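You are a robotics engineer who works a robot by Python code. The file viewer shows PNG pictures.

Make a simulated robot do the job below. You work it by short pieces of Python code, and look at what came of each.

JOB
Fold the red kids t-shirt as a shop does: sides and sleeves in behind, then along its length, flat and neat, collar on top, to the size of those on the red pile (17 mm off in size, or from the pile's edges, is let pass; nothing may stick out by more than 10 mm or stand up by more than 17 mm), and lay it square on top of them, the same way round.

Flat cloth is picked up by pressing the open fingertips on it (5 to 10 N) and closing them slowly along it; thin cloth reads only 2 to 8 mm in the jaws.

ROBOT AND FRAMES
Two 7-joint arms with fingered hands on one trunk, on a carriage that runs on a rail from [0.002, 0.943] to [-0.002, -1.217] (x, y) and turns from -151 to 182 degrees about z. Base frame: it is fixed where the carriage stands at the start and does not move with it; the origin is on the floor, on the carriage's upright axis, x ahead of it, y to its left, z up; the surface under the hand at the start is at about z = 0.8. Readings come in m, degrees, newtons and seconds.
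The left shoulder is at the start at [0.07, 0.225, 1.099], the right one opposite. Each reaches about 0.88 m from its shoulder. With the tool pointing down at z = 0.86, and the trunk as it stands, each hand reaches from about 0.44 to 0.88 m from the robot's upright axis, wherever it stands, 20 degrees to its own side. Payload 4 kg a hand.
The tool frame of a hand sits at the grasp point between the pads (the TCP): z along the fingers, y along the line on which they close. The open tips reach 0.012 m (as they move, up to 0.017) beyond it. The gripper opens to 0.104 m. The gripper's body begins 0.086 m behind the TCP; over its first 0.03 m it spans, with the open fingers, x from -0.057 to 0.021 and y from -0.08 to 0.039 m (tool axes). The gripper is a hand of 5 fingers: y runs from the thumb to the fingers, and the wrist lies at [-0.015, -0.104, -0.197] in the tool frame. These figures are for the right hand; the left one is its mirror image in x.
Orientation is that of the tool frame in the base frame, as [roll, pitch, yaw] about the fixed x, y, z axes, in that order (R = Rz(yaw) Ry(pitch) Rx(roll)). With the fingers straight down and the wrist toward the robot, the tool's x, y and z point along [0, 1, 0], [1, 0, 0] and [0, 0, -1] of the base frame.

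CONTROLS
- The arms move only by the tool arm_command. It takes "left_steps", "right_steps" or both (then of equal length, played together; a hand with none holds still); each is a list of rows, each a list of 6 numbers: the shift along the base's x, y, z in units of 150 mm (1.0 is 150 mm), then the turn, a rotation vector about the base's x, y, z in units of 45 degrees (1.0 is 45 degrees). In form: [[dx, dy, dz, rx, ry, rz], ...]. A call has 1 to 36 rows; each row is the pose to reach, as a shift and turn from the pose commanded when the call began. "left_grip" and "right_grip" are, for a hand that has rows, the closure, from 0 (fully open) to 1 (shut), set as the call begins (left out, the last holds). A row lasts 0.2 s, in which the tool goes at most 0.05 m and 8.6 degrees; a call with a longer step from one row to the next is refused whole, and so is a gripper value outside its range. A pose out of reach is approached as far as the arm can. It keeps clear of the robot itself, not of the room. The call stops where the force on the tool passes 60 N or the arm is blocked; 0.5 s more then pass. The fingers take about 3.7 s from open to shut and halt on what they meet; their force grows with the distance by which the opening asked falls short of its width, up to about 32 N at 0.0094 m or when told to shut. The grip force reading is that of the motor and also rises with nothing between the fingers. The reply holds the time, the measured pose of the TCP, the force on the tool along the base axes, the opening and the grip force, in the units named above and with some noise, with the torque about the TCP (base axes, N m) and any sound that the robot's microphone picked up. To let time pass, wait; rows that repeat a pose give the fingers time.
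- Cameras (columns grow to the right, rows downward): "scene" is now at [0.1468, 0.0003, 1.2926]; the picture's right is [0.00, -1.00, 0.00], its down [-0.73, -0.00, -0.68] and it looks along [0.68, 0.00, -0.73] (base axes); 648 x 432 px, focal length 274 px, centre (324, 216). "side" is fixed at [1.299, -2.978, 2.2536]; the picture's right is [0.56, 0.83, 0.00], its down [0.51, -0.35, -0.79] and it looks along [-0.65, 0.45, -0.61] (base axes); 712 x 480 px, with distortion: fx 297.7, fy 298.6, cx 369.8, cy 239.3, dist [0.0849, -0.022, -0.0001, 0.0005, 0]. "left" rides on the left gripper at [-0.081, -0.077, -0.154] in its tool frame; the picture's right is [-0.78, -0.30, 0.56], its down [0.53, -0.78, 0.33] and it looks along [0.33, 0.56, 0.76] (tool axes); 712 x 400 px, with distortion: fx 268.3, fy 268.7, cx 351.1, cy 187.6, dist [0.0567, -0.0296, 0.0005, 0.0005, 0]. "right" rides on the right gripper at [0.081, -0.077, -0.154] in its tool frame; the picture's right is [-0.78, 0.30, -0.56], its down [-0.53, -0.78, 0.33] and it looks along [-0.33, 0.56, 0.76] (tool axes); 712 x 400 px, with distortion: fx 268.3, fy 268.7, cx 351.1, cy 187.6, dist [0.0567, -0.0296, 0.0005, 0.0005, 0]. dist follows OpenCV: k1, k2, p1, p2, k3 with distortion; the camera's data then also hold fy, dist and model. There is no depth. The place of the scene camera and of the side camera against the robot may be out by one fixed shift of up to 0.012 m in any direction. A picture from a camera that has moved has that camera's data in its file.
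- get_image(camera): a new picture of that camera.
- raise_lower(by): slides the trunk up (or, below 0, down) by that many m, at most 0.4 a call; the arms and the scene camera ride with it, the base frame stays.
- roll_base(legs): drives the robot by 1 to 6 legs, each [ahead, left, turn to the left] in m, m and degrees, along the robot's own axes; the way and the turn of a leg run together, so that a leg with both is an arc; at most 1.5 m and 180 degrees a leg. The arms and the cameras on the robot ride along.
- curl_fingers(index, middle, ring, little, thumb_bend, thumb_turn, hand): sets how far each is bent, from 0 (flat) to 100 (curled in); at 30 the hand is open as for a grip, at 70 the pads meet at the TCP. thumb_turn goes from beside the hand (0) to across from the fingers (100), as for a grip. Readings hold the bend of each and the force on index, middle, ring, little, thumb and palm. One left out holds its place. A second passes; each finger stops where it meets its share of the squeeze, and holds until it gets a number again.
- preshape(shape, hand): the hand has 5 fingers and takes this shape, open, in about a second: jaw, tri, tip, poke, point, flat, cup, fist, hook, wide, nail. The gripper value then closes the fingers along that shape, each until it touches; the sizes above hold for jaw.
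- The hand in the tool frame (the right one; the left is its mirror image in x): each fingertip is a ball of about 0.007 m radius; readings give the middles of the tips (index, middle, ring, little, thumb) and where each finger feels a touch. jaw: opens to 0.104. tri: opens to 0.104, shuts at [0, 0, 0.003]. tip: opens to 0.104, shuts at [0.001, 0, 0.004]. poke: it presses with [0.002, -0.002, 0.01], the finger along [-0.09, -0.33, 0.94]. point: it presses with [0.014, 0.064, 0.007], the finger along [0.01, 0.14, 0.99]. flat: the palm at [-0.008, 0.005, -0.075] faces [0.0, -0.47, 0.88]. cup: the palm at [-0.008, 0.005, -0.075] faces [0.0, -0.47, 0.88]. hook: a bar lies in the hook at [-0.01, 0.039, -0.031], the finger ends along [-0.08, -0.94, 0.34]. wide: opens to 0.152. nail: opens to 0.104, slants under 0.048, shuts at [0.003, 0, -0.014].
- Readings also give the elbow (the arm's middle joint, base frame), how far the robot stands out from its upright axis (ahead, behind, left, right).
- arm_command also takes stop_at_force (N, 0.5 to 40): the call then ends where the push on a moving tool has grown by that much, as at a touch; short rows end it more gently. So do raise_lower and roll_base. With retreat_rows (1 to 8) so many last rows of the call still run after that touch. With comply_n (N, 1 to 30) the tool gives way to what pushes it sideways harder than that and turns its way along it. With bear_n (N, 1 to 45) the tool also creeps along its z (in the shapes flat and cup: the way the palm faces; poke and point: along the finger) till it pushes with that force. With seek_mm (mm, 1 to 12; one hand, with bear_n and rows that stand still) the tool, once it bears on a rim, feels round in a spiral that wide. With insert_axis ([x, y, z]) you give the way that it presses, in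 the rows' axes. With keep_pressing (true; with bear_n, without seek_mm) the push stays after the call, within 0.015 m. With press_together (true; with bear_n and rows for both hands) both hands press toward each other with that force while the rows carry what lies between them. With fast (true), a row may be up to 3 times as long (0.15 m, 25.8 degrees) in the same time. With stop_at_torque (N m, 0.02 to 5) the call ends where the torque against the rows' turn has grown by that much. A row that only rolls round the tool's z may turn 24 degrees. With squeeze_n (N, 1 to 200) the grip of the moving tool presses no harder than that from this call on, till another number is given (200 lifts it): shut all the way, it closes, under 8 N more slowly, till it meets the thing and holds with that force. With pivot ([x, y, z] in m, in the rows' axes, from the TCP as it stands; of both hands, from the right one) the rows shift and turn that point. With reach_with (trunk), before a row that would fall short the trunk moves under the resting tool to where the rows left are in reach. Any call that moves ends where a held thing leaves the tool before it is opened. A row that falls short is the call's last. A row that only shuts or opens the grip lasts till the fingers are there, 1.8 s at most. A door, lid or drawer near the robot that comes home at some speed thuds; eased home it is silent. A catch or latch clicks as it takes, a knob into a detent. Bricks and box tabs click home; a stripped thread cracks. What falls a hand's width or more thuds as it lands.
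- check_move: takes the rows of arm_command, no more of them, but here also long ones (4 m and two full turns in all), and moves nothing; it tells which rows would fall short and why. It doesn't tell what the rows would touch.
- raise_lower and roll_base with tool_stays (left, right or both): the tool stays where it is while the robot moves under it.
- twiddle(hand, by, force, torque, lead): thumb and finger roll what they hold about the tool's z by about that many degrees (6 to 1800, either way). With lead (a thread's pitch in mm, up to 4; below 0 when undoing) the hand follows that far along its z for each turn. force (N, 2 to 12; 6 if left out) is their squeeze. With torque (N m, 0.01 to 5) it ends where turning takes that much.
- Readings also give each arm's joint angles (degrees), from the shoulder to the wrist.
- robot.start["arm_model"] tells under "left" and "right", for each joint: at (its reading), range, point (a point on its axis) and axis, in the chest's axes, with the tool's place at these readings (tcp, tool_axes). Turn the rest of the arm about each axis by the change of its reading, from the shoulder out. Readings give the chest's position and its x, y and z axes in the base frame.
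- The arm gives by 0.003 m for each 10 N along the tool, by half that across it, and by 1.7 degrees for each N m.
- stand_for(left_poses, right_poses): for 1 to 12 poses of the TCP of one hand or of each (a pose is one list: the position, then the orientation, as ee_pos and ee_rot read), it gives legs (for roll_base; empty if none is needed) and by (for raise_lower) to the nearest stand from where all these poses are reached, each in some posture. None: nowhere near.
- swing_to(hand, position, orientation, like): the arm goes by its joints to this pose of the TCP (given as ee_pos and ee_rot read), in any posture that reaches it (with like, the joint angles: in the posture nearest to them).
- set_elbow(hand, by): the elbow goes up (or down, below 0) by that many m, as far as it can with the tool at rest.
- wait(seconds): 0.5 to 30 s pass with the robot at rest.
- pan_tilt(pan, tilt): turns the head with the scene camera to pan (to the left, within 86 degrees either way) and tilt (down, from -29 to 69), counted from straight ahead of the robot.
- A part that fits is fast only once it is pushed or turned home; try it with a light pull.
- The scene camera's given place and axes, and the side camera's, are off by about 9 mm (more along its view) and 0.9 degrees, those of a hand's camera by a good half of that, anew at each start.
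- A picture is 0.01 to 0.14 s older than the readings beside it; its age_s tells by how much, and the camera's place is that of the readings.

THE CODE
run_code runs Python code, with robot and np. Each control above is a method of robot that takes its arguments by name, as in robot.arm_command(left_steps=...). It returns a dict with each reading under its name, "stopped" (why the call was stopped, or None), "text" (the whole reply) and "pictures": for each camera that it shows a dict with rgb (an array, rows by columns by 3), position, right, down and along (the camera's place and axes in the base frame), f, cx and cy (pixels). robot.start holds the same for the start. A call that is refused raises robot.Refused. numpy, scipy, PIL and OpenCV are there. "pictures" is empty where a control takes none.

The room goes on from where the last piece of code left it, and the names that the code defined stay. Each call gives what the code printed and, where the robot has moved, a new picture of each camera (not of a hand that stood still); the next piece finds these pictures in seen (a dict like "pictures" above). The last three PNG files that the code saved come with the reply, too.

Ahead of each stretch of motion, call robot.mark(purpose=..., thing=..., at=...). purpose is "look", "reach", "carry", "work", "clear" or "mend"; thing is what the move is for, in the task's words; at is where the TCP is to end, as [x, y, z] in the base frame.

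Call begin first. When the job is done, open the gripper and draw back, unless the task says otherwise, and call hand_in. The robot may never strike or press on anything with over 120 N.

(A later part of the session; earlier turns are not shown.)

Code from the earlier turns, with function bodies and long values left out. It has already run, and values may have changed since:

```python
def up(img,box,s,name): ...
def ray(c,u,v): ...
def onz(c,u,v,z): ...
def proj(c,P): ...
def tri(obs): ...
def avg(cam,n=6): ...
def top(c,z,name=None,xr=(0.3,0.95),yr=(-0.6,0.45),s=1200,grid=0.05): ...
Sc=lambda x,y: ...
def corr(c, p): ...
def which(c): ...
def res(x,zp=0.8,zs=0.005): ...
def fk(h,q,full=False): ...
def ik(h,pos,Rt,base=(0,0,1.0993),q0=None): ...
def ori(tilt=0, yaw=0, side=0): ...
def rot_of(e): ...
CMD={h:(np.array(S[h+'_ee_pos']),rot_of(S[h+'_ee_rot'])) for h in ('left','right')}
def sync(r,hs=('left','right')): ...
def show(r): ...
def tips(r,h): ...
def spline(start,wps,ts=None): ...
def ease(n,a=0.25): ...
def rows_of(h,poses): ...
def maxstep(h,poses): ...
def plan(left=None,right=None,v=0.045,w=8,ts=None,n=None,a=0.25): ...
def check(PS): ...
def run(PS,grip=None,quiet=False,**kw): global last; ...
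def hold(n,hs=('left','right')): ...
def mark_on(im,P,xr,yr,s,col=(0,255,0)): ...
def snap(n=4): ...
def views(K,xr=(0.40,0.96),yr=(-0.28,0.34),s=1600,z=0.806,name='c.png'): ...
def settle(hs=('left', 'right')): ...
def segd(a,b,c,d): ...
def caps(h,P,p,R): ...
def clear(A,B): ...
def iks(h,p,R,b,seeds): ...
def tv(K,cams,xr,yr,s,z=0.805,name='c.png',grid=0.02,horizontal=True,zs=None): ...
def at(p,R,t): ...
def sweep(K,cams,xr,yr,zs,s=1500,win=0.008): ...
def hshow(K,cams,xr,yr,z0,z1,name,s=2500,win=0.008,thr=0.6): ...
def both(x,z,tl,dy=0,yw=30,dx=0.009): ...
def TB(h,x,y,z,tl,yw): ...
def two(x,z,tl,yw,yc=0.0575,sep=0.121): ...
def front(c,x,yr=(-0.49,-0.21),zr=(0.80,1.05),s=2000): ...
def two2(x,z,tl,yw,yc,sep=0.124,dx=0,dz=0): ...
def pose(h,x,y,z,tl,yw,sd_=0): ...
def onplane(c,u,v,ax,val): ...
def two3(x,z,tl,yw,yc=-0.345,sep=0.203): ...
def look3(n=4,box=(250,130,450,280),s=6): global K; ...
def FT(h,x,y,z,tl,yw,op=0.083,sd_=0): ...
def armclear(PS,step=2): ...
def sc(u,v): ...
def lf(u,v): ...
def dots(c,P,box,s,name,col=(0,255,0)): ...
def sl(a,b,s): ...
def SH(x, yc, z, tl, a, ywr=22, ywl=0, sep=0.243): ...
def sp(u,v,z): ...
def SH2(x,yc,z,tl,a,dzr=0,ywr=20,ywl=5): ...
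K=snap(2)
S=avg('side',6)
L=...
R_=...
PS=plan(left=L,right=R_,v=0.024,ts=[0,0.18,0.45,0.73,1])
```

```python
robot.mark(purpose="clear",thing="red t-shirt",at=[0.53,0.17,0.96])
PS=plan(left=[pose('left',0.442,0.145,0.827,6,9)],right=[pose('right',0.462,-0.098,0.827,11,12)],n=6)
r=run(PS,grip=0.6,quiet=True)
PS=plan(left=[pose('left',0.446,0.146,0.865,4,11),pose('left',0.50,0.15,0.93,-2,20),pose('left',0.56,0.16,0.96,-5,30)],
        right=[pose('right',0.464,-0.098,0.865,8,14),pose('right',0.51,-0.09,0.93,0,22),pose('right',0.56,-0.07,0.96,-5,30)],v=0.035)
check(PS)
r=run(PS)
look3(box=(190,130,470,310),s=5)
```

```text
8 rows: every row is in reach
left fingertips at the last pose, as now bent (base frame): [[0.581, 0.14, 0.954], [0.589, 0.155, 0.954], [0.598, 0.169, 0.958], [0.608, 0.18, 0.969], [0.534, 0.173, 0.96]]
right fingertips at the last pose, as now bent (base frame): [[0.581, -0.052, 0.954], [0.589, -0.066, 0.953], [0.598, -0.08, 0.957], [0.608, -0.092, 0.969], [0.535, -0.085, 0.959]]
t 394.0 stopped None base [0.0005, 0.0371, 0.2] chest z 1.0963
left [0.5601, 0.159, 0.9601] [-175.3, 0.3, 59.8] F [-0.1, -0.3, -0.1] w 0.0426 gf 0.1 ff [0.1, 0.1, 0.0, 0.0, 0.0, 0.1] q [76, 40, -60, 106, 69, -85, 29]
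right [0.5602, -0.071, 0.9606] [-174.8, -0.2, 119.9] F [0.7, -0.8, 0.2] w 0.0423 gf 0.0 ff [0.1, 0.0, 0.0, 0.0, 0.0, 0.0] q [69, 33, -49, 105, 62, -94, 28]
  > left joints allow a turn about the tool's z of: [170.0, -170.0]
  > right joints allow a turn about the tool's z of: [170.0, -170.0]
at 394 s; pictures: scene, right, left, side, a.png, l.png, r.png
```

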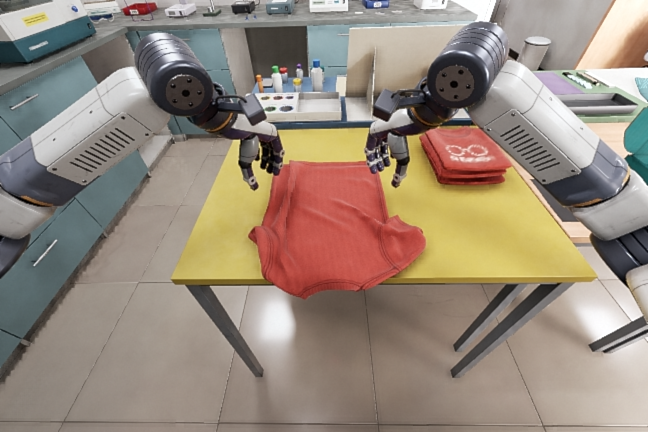

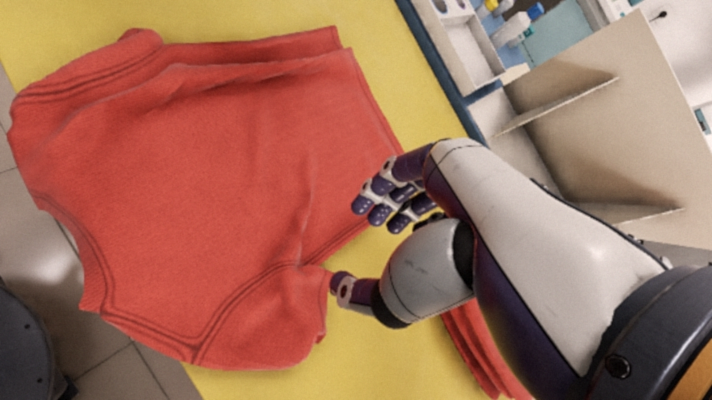

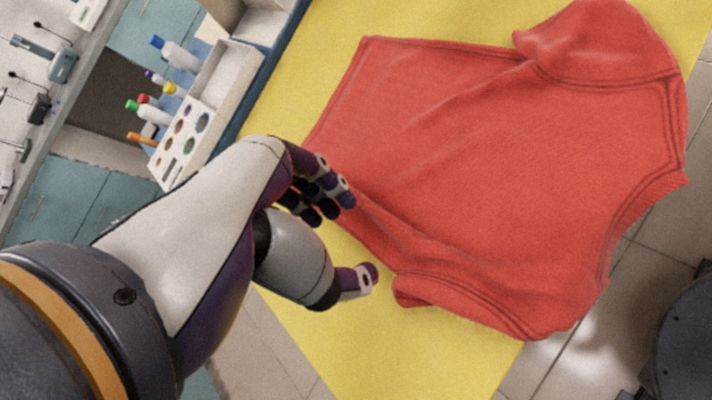

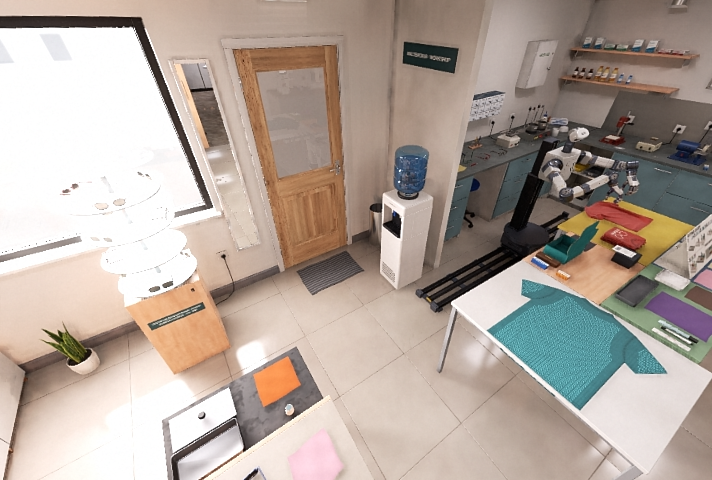

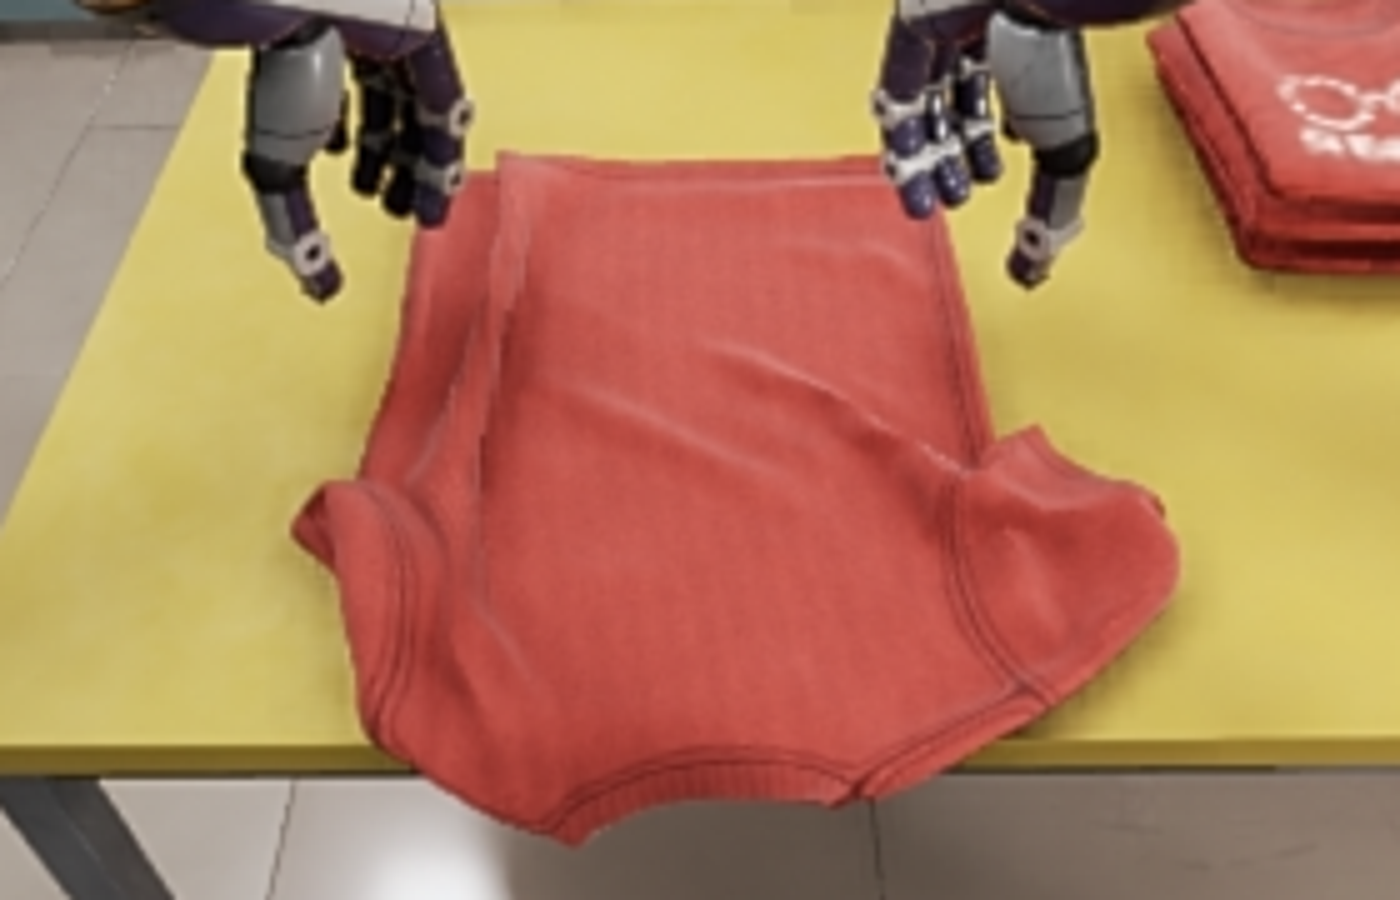

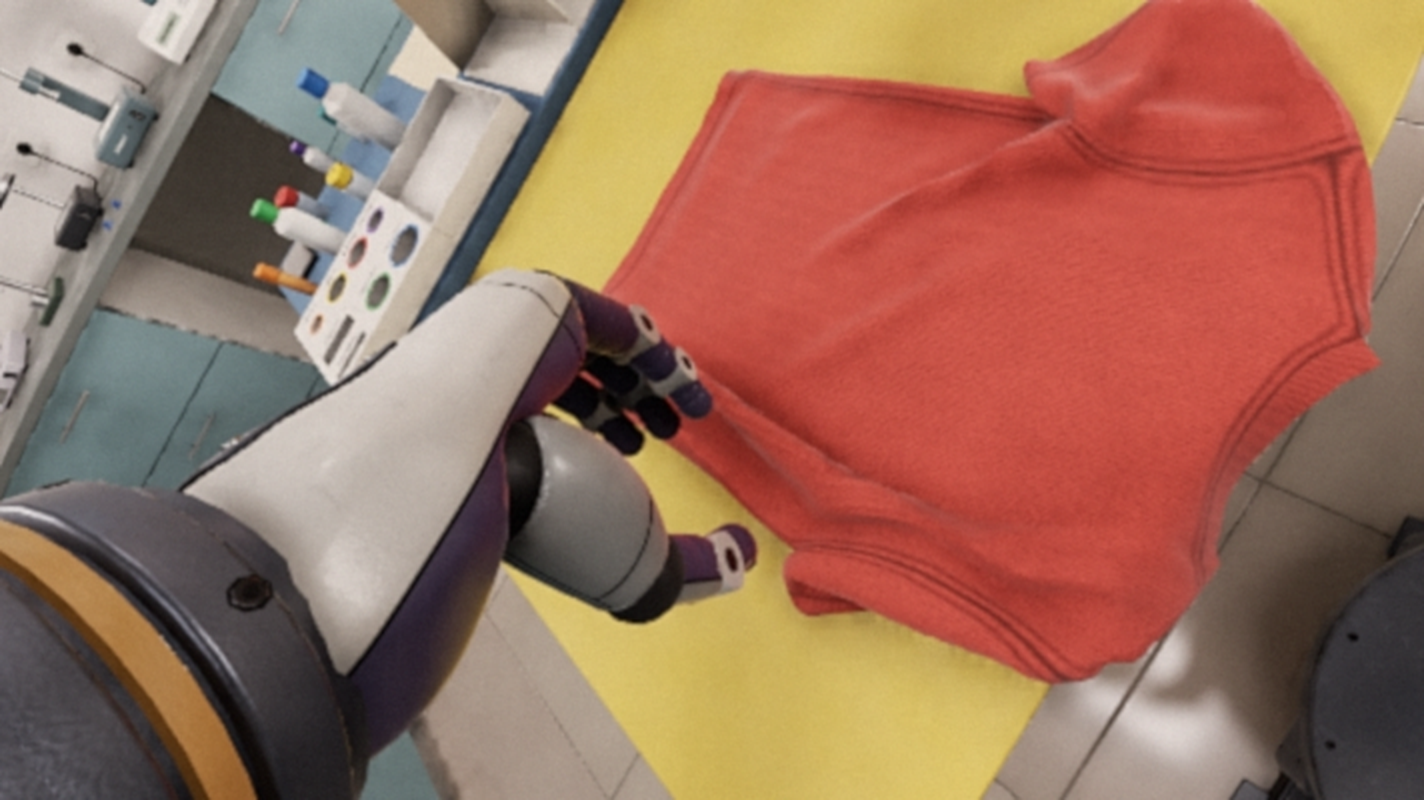

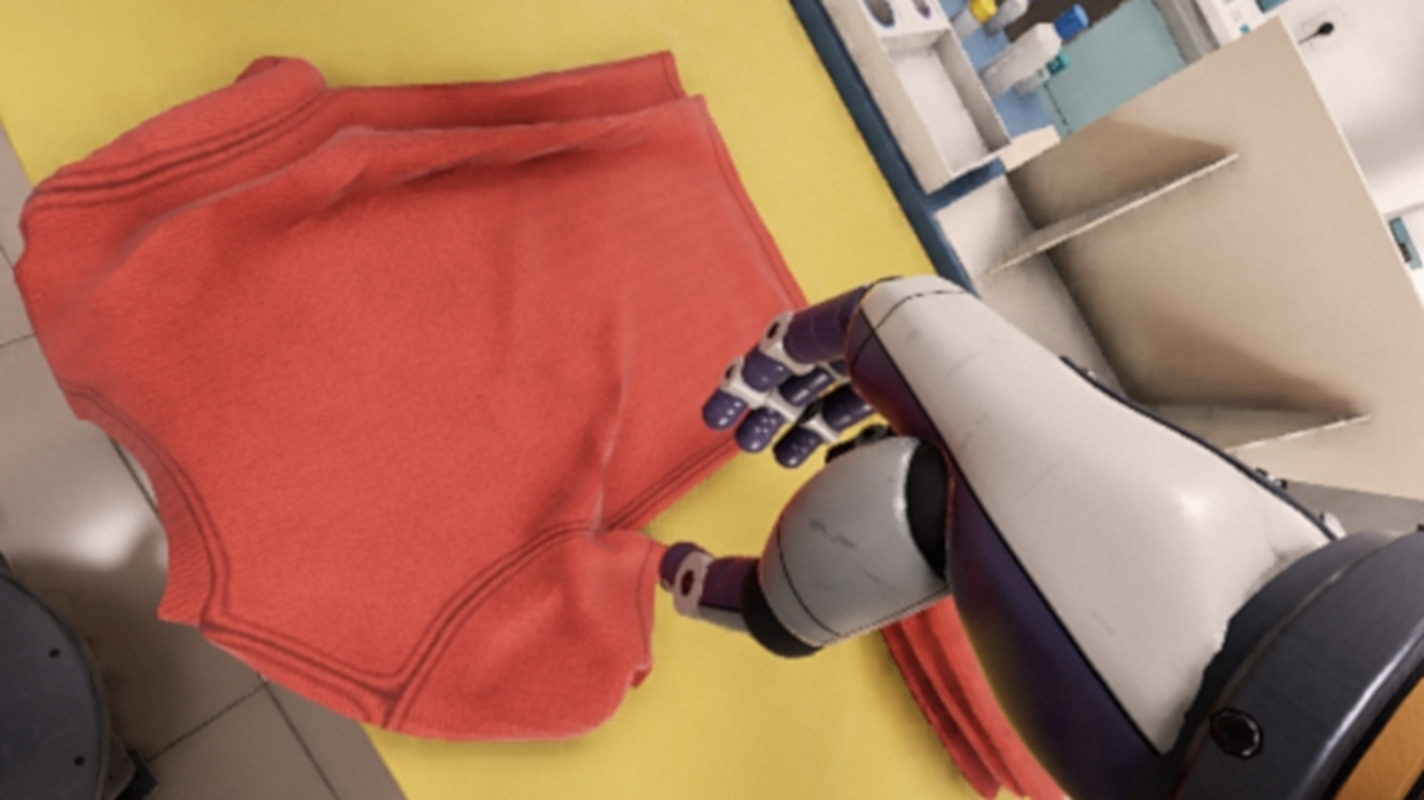

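```python
K=snap(6)
tv(K,['scene'],(0.36,0.92),(-0.26,0.32),2200,z=0.808,name='t.png');
tv(K,['left','right'],(0.38,0.66),(0.08,0.30),3300,z=0.81,name='a.png');
tv(K,['left','right'],(0.38,0.66),(-0.25,-0.03),3300,z=0.81,name='b.png');
```

```text
at 394 s; pictures: t.png, a.png, b.png
```

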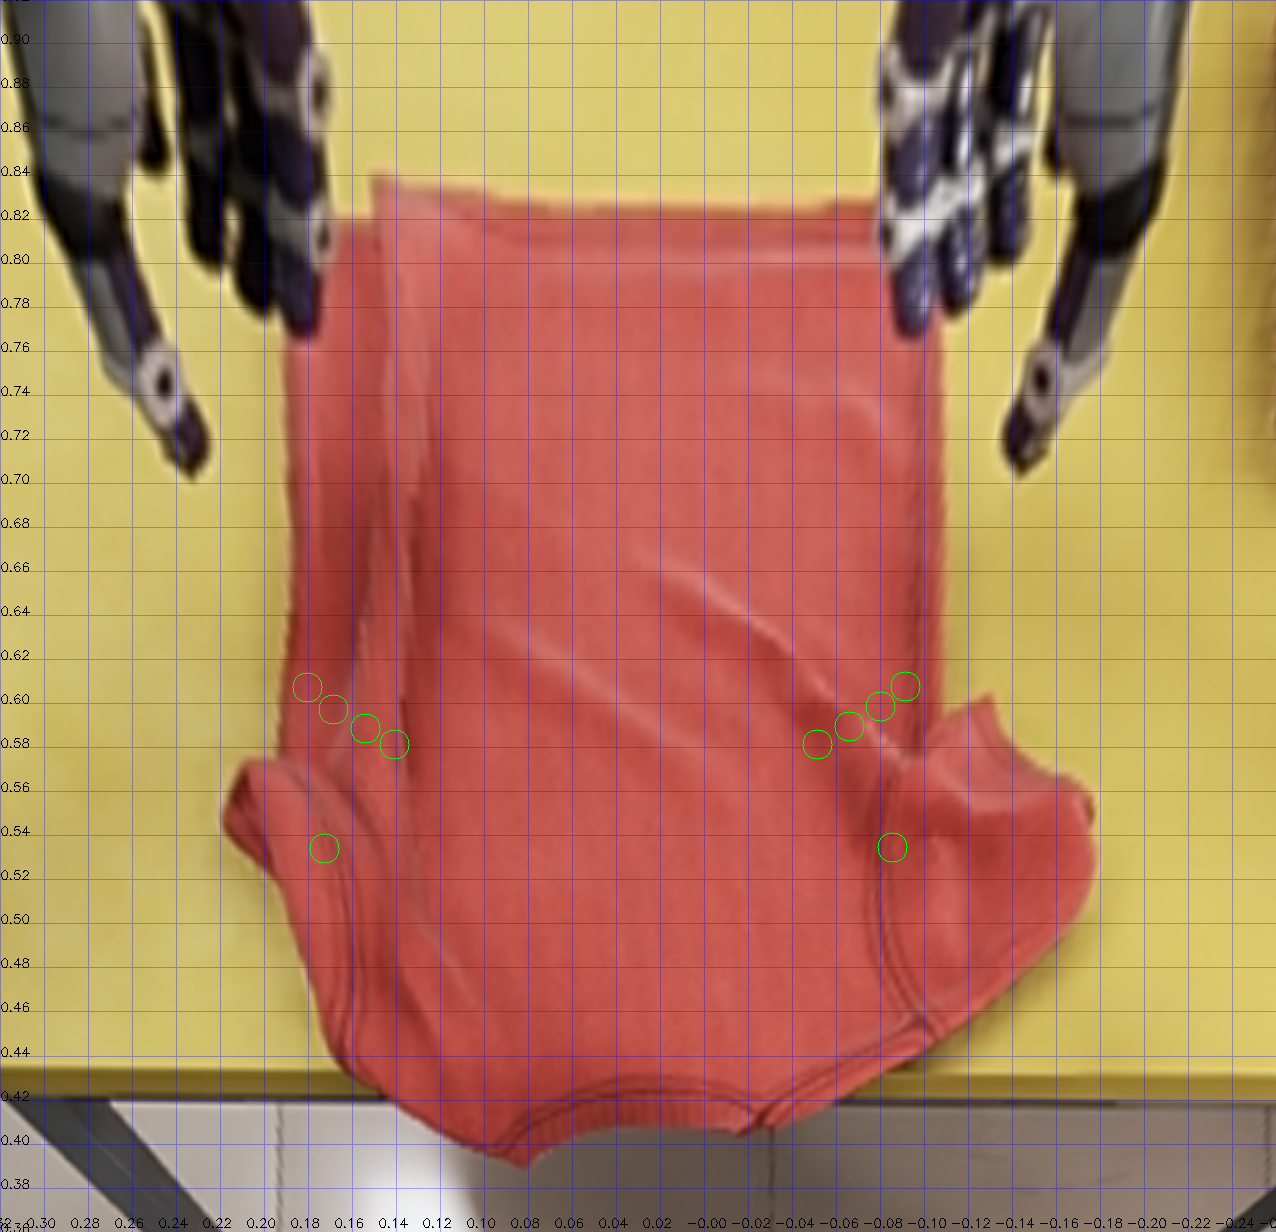

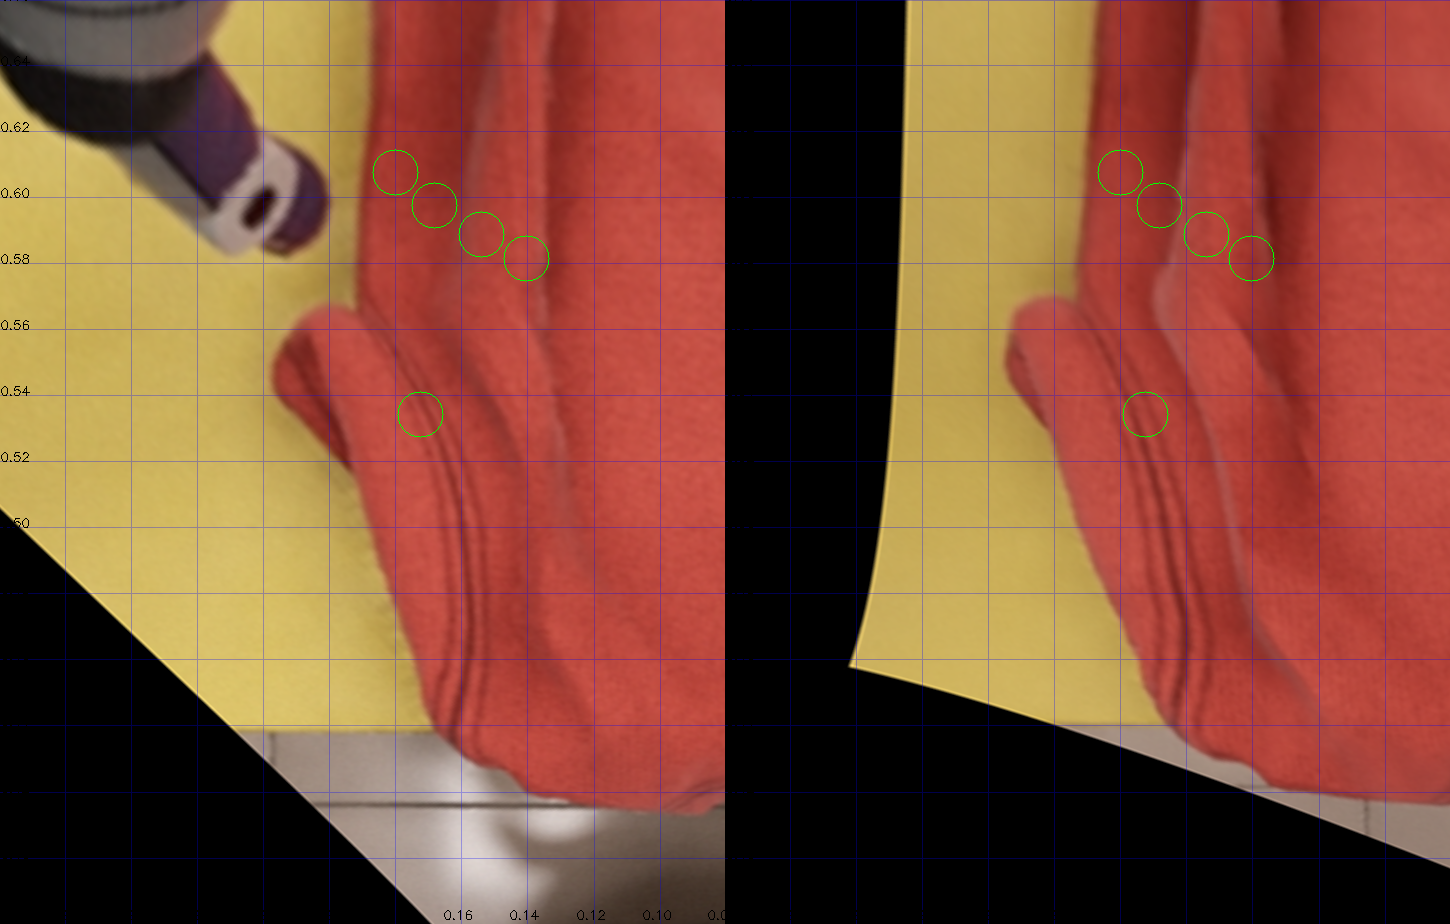

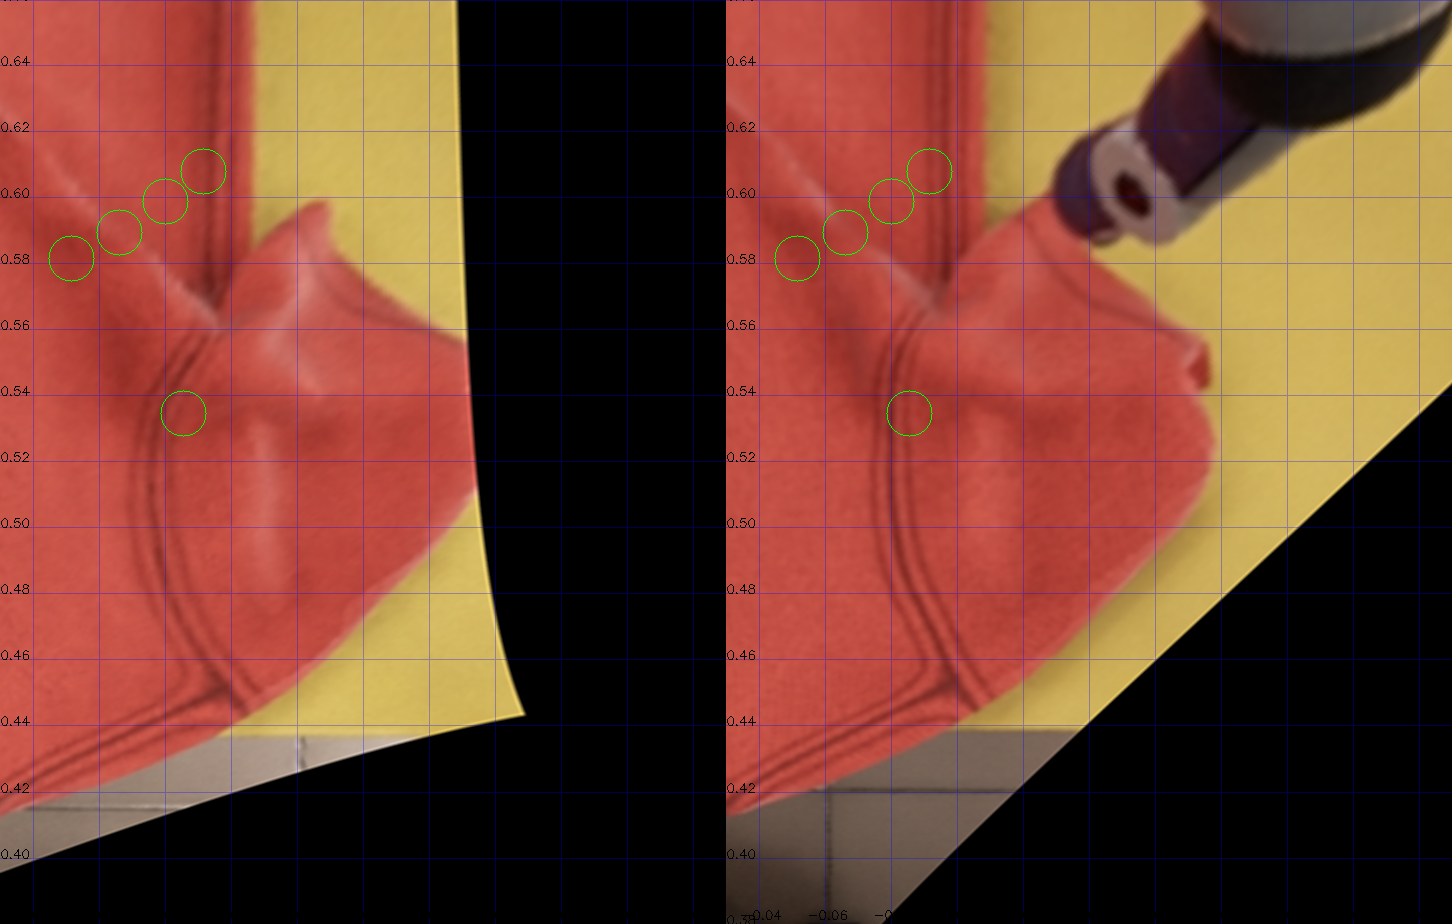

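```python
op=0.0425
W=[FT('left',0.53,0.205,0.88,-3,42,op),FT('left',0.523,0.210,0.832,-1,50,op),FT('left',0.528,0.199,0.8165,-1,50,op),FT('left',0.536,0.187,0.8135,-1,50,op)]
PS=plan(left=W,v=0.026,ts=[0,0.42,0.68,0.85,1])
check(PS);print(armclear(PS))
robot.mark(purpose="mend",thing="tucked left sleeve of the red t-shirt",at=list(W[-1][0]))
r=run(PS,quiet=True)
r=run(hold(4,['left']),bear_n=6.5)
print(tips(r,'left').round(4))
K=snap(3)
up(K['scene']['rgb'],(215,190,315,280),9,'a.png')
up(K['left']['rgb'],(250,100,510,350),4,'l.png')
up(K['right']['rgb'],(0,0,250,150),5,'r.png')
```

```text
13 rows: every row is in reach
left fingertips at the last pose, as now bent (base frame): [[0.529, 0.181, 0.814], [0.542, 0.192, 0.814], [0.554, 0.202, 0.818], [0.567, 0.21, 0.83], [0.496, 0.228, 0.816]]
[np.float64(0.11), np.float64(0.15), np.float64(0.197), np.float64(0.235), np.float64(0.243), np.float64(0.231), np.float64(0.225), np.float64(0.225)]
t 398.2 stopped None base [0.0005, 0.0371, 0.2] chest z 1.0966
left [0.5161, 0.2063, 0.8132] [-179.6, -0.1, 39.9] F [0.1, 0.3, 6.8] w 0.0411 gf 0.0 ff [0.0, 0.0, 0.1, 0.1, 0.0, 0.1] q [55, 55, -62, 112, 71, -59, 1]
right [0.5591, -0.0711, 0.9601] [-175.0, -0.1, 119.9] F [0.7, -0.9, 0.3] w 0.0423 gf 0.1 ff [0.0, 0.0, 0.1, 0.0, 0.0, 0.1] q [69, 33, -49, 105, 62, -94, 28]
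  > left joints allow a turn about the tool's z of: [180.0, -150.0]
[[0.5293 0.1819 0.8091]
 [0.5418 0.1916 0.8097]
 [0.5546 0.2022 0.8133]
 [0.5676 0.2107 0.8242]
 [0.4967 0.2276 0.81  ]]
at 398 s; pictures: scene, left, side, a.png, l.png, r.png
```

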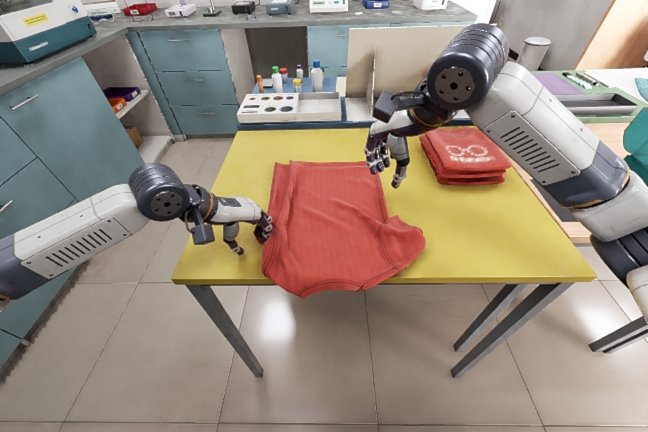

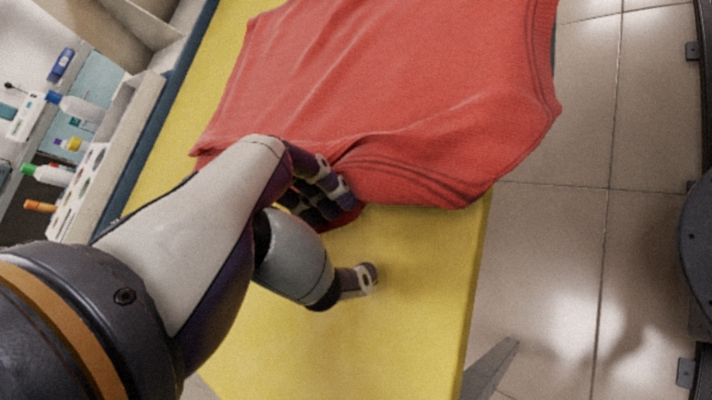

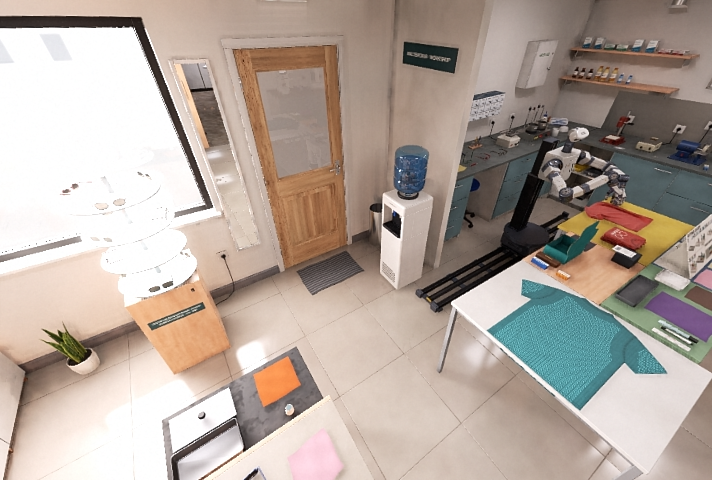

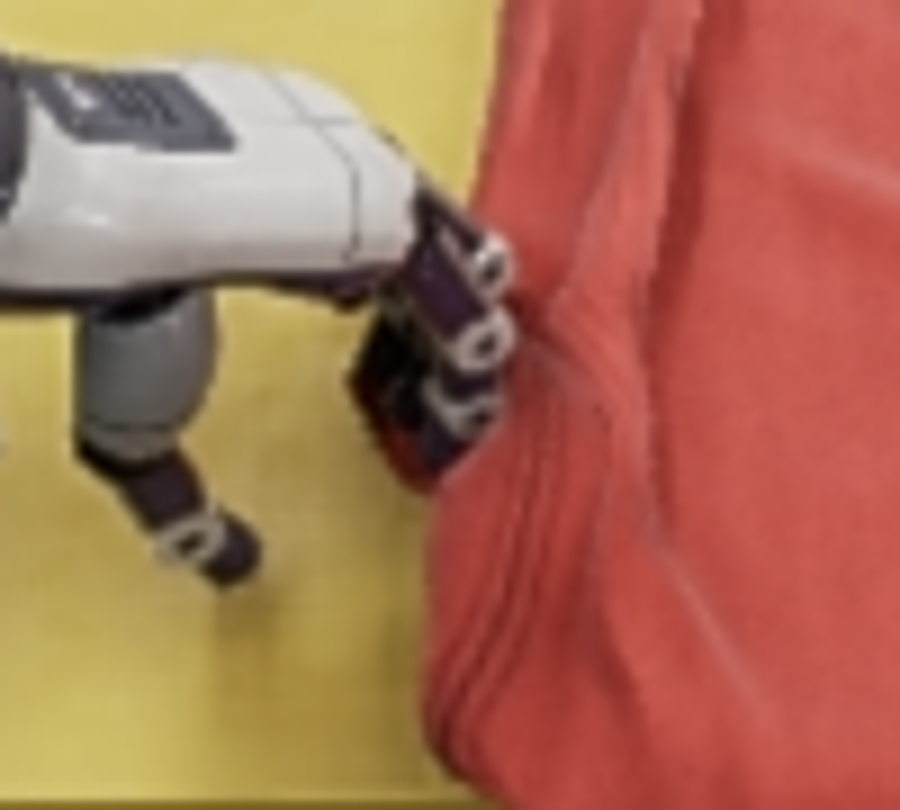

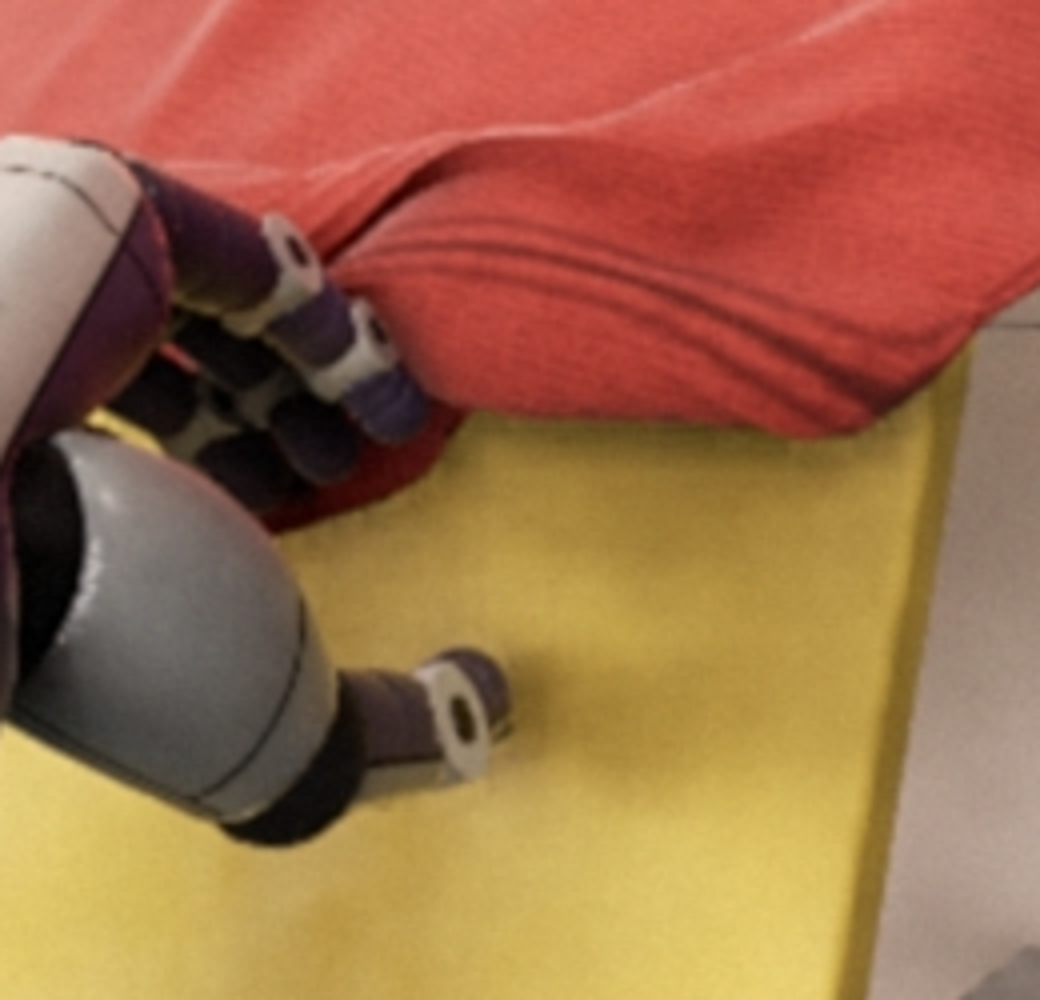

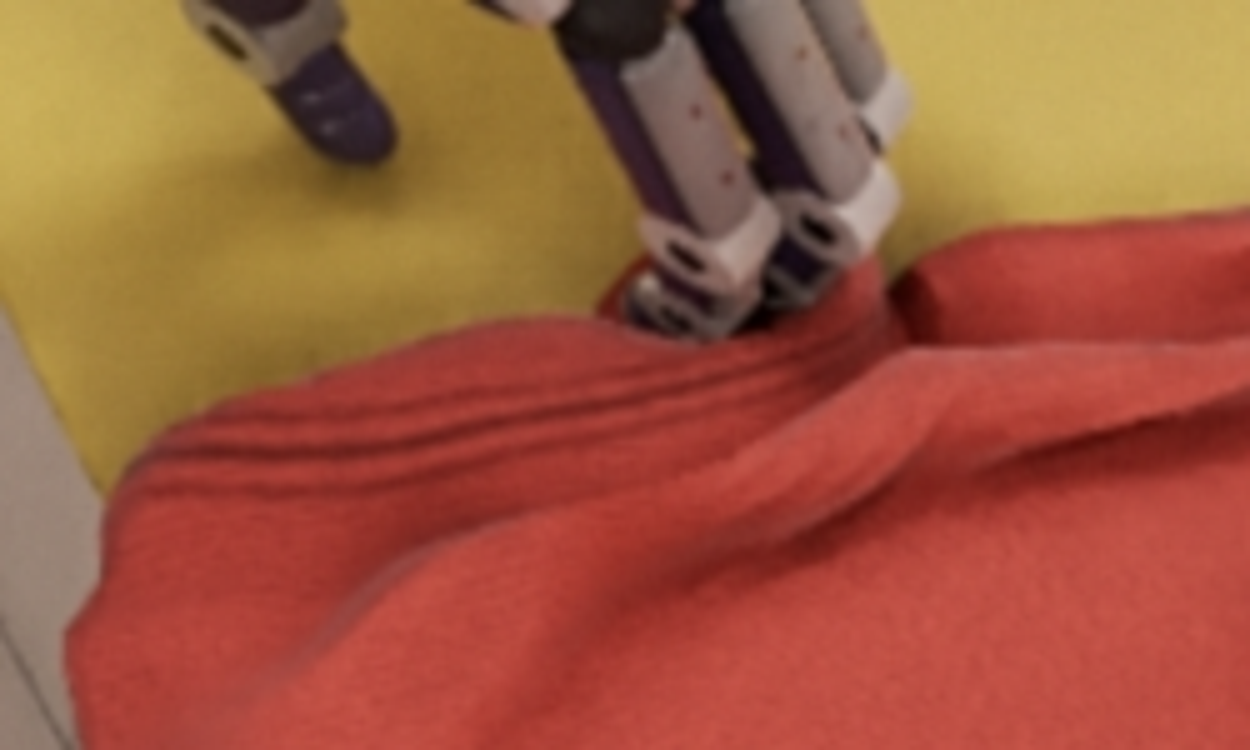

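```python
p,R=CMD['left'];ty=R.apply([0,1,0]);ty[2]=0
PS={'left':[(p+ty*0.012*min(1,(i+1)/7),R) for i in range(10)]}
r=run(PS,grip=1,bear_n=6.5,quiet=True)
CMD['left']=(np.array(r['left_ee_pos'])-[0,0,0.002],ori(-1,-50,0))
p=CMD['left'][0]
PS=plan(left=[pose('left',p[0],p[1]+0.008,0.835,0,54),pose('left',0.535,0.23,0.865,0,80),pose('left',0.555,0.245,0.87,0,105)],v=0.022)
check(PS)
r=run(PS)
K=snap(3)
up(K['scene']['rgb'],(190,150,340,300),7,'a.png')
up(K['left']['rgb'],(200,0,712,400),3,'l.png')
up(K['right']['rgb'],(0,0,350,200),4,'r.png')
```

```text
9 rows: every row is in reach
left fingertips at the last pose, as now bent (base frame): [[0.547, 0.244, 0.865], [0.564, 0.242, 0.864], [0.58, 0.238, 0.868], [0.595, 0.233, 0.88], [0.555, 0.245, 0.867]]
t 403.1 stopped None base [0.0005, 0.0371, 0.2] chest z 1.0965
left [0.5541, 0.2451, 0.8687] [179.7, -0.1, -15.2] F [0.0, -0.3, 0.0] w 0.0 gf 2.9 ff [0.0, 0.0, 0.1, 0.0, 0.0, 0.1] q [67, 43, -57, 79, 106, -92, -72]
right [0.56, -0.0709, 0.9597] [-174.9, -0.1, 119.9] F [0.9, -0.7, 0.2] w 0.0423 gf 0.0 ff [0.0, 0.0, 0.1, 0.0, 0.1, 0.0] q [69, 33, -49, 105, 62, -94, 28]
  > left joints allow a turn about the tool's z of: [110.0, -220.0]
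at 403 s; pictures: scene, left, side, a.png, l.png, r.png
```

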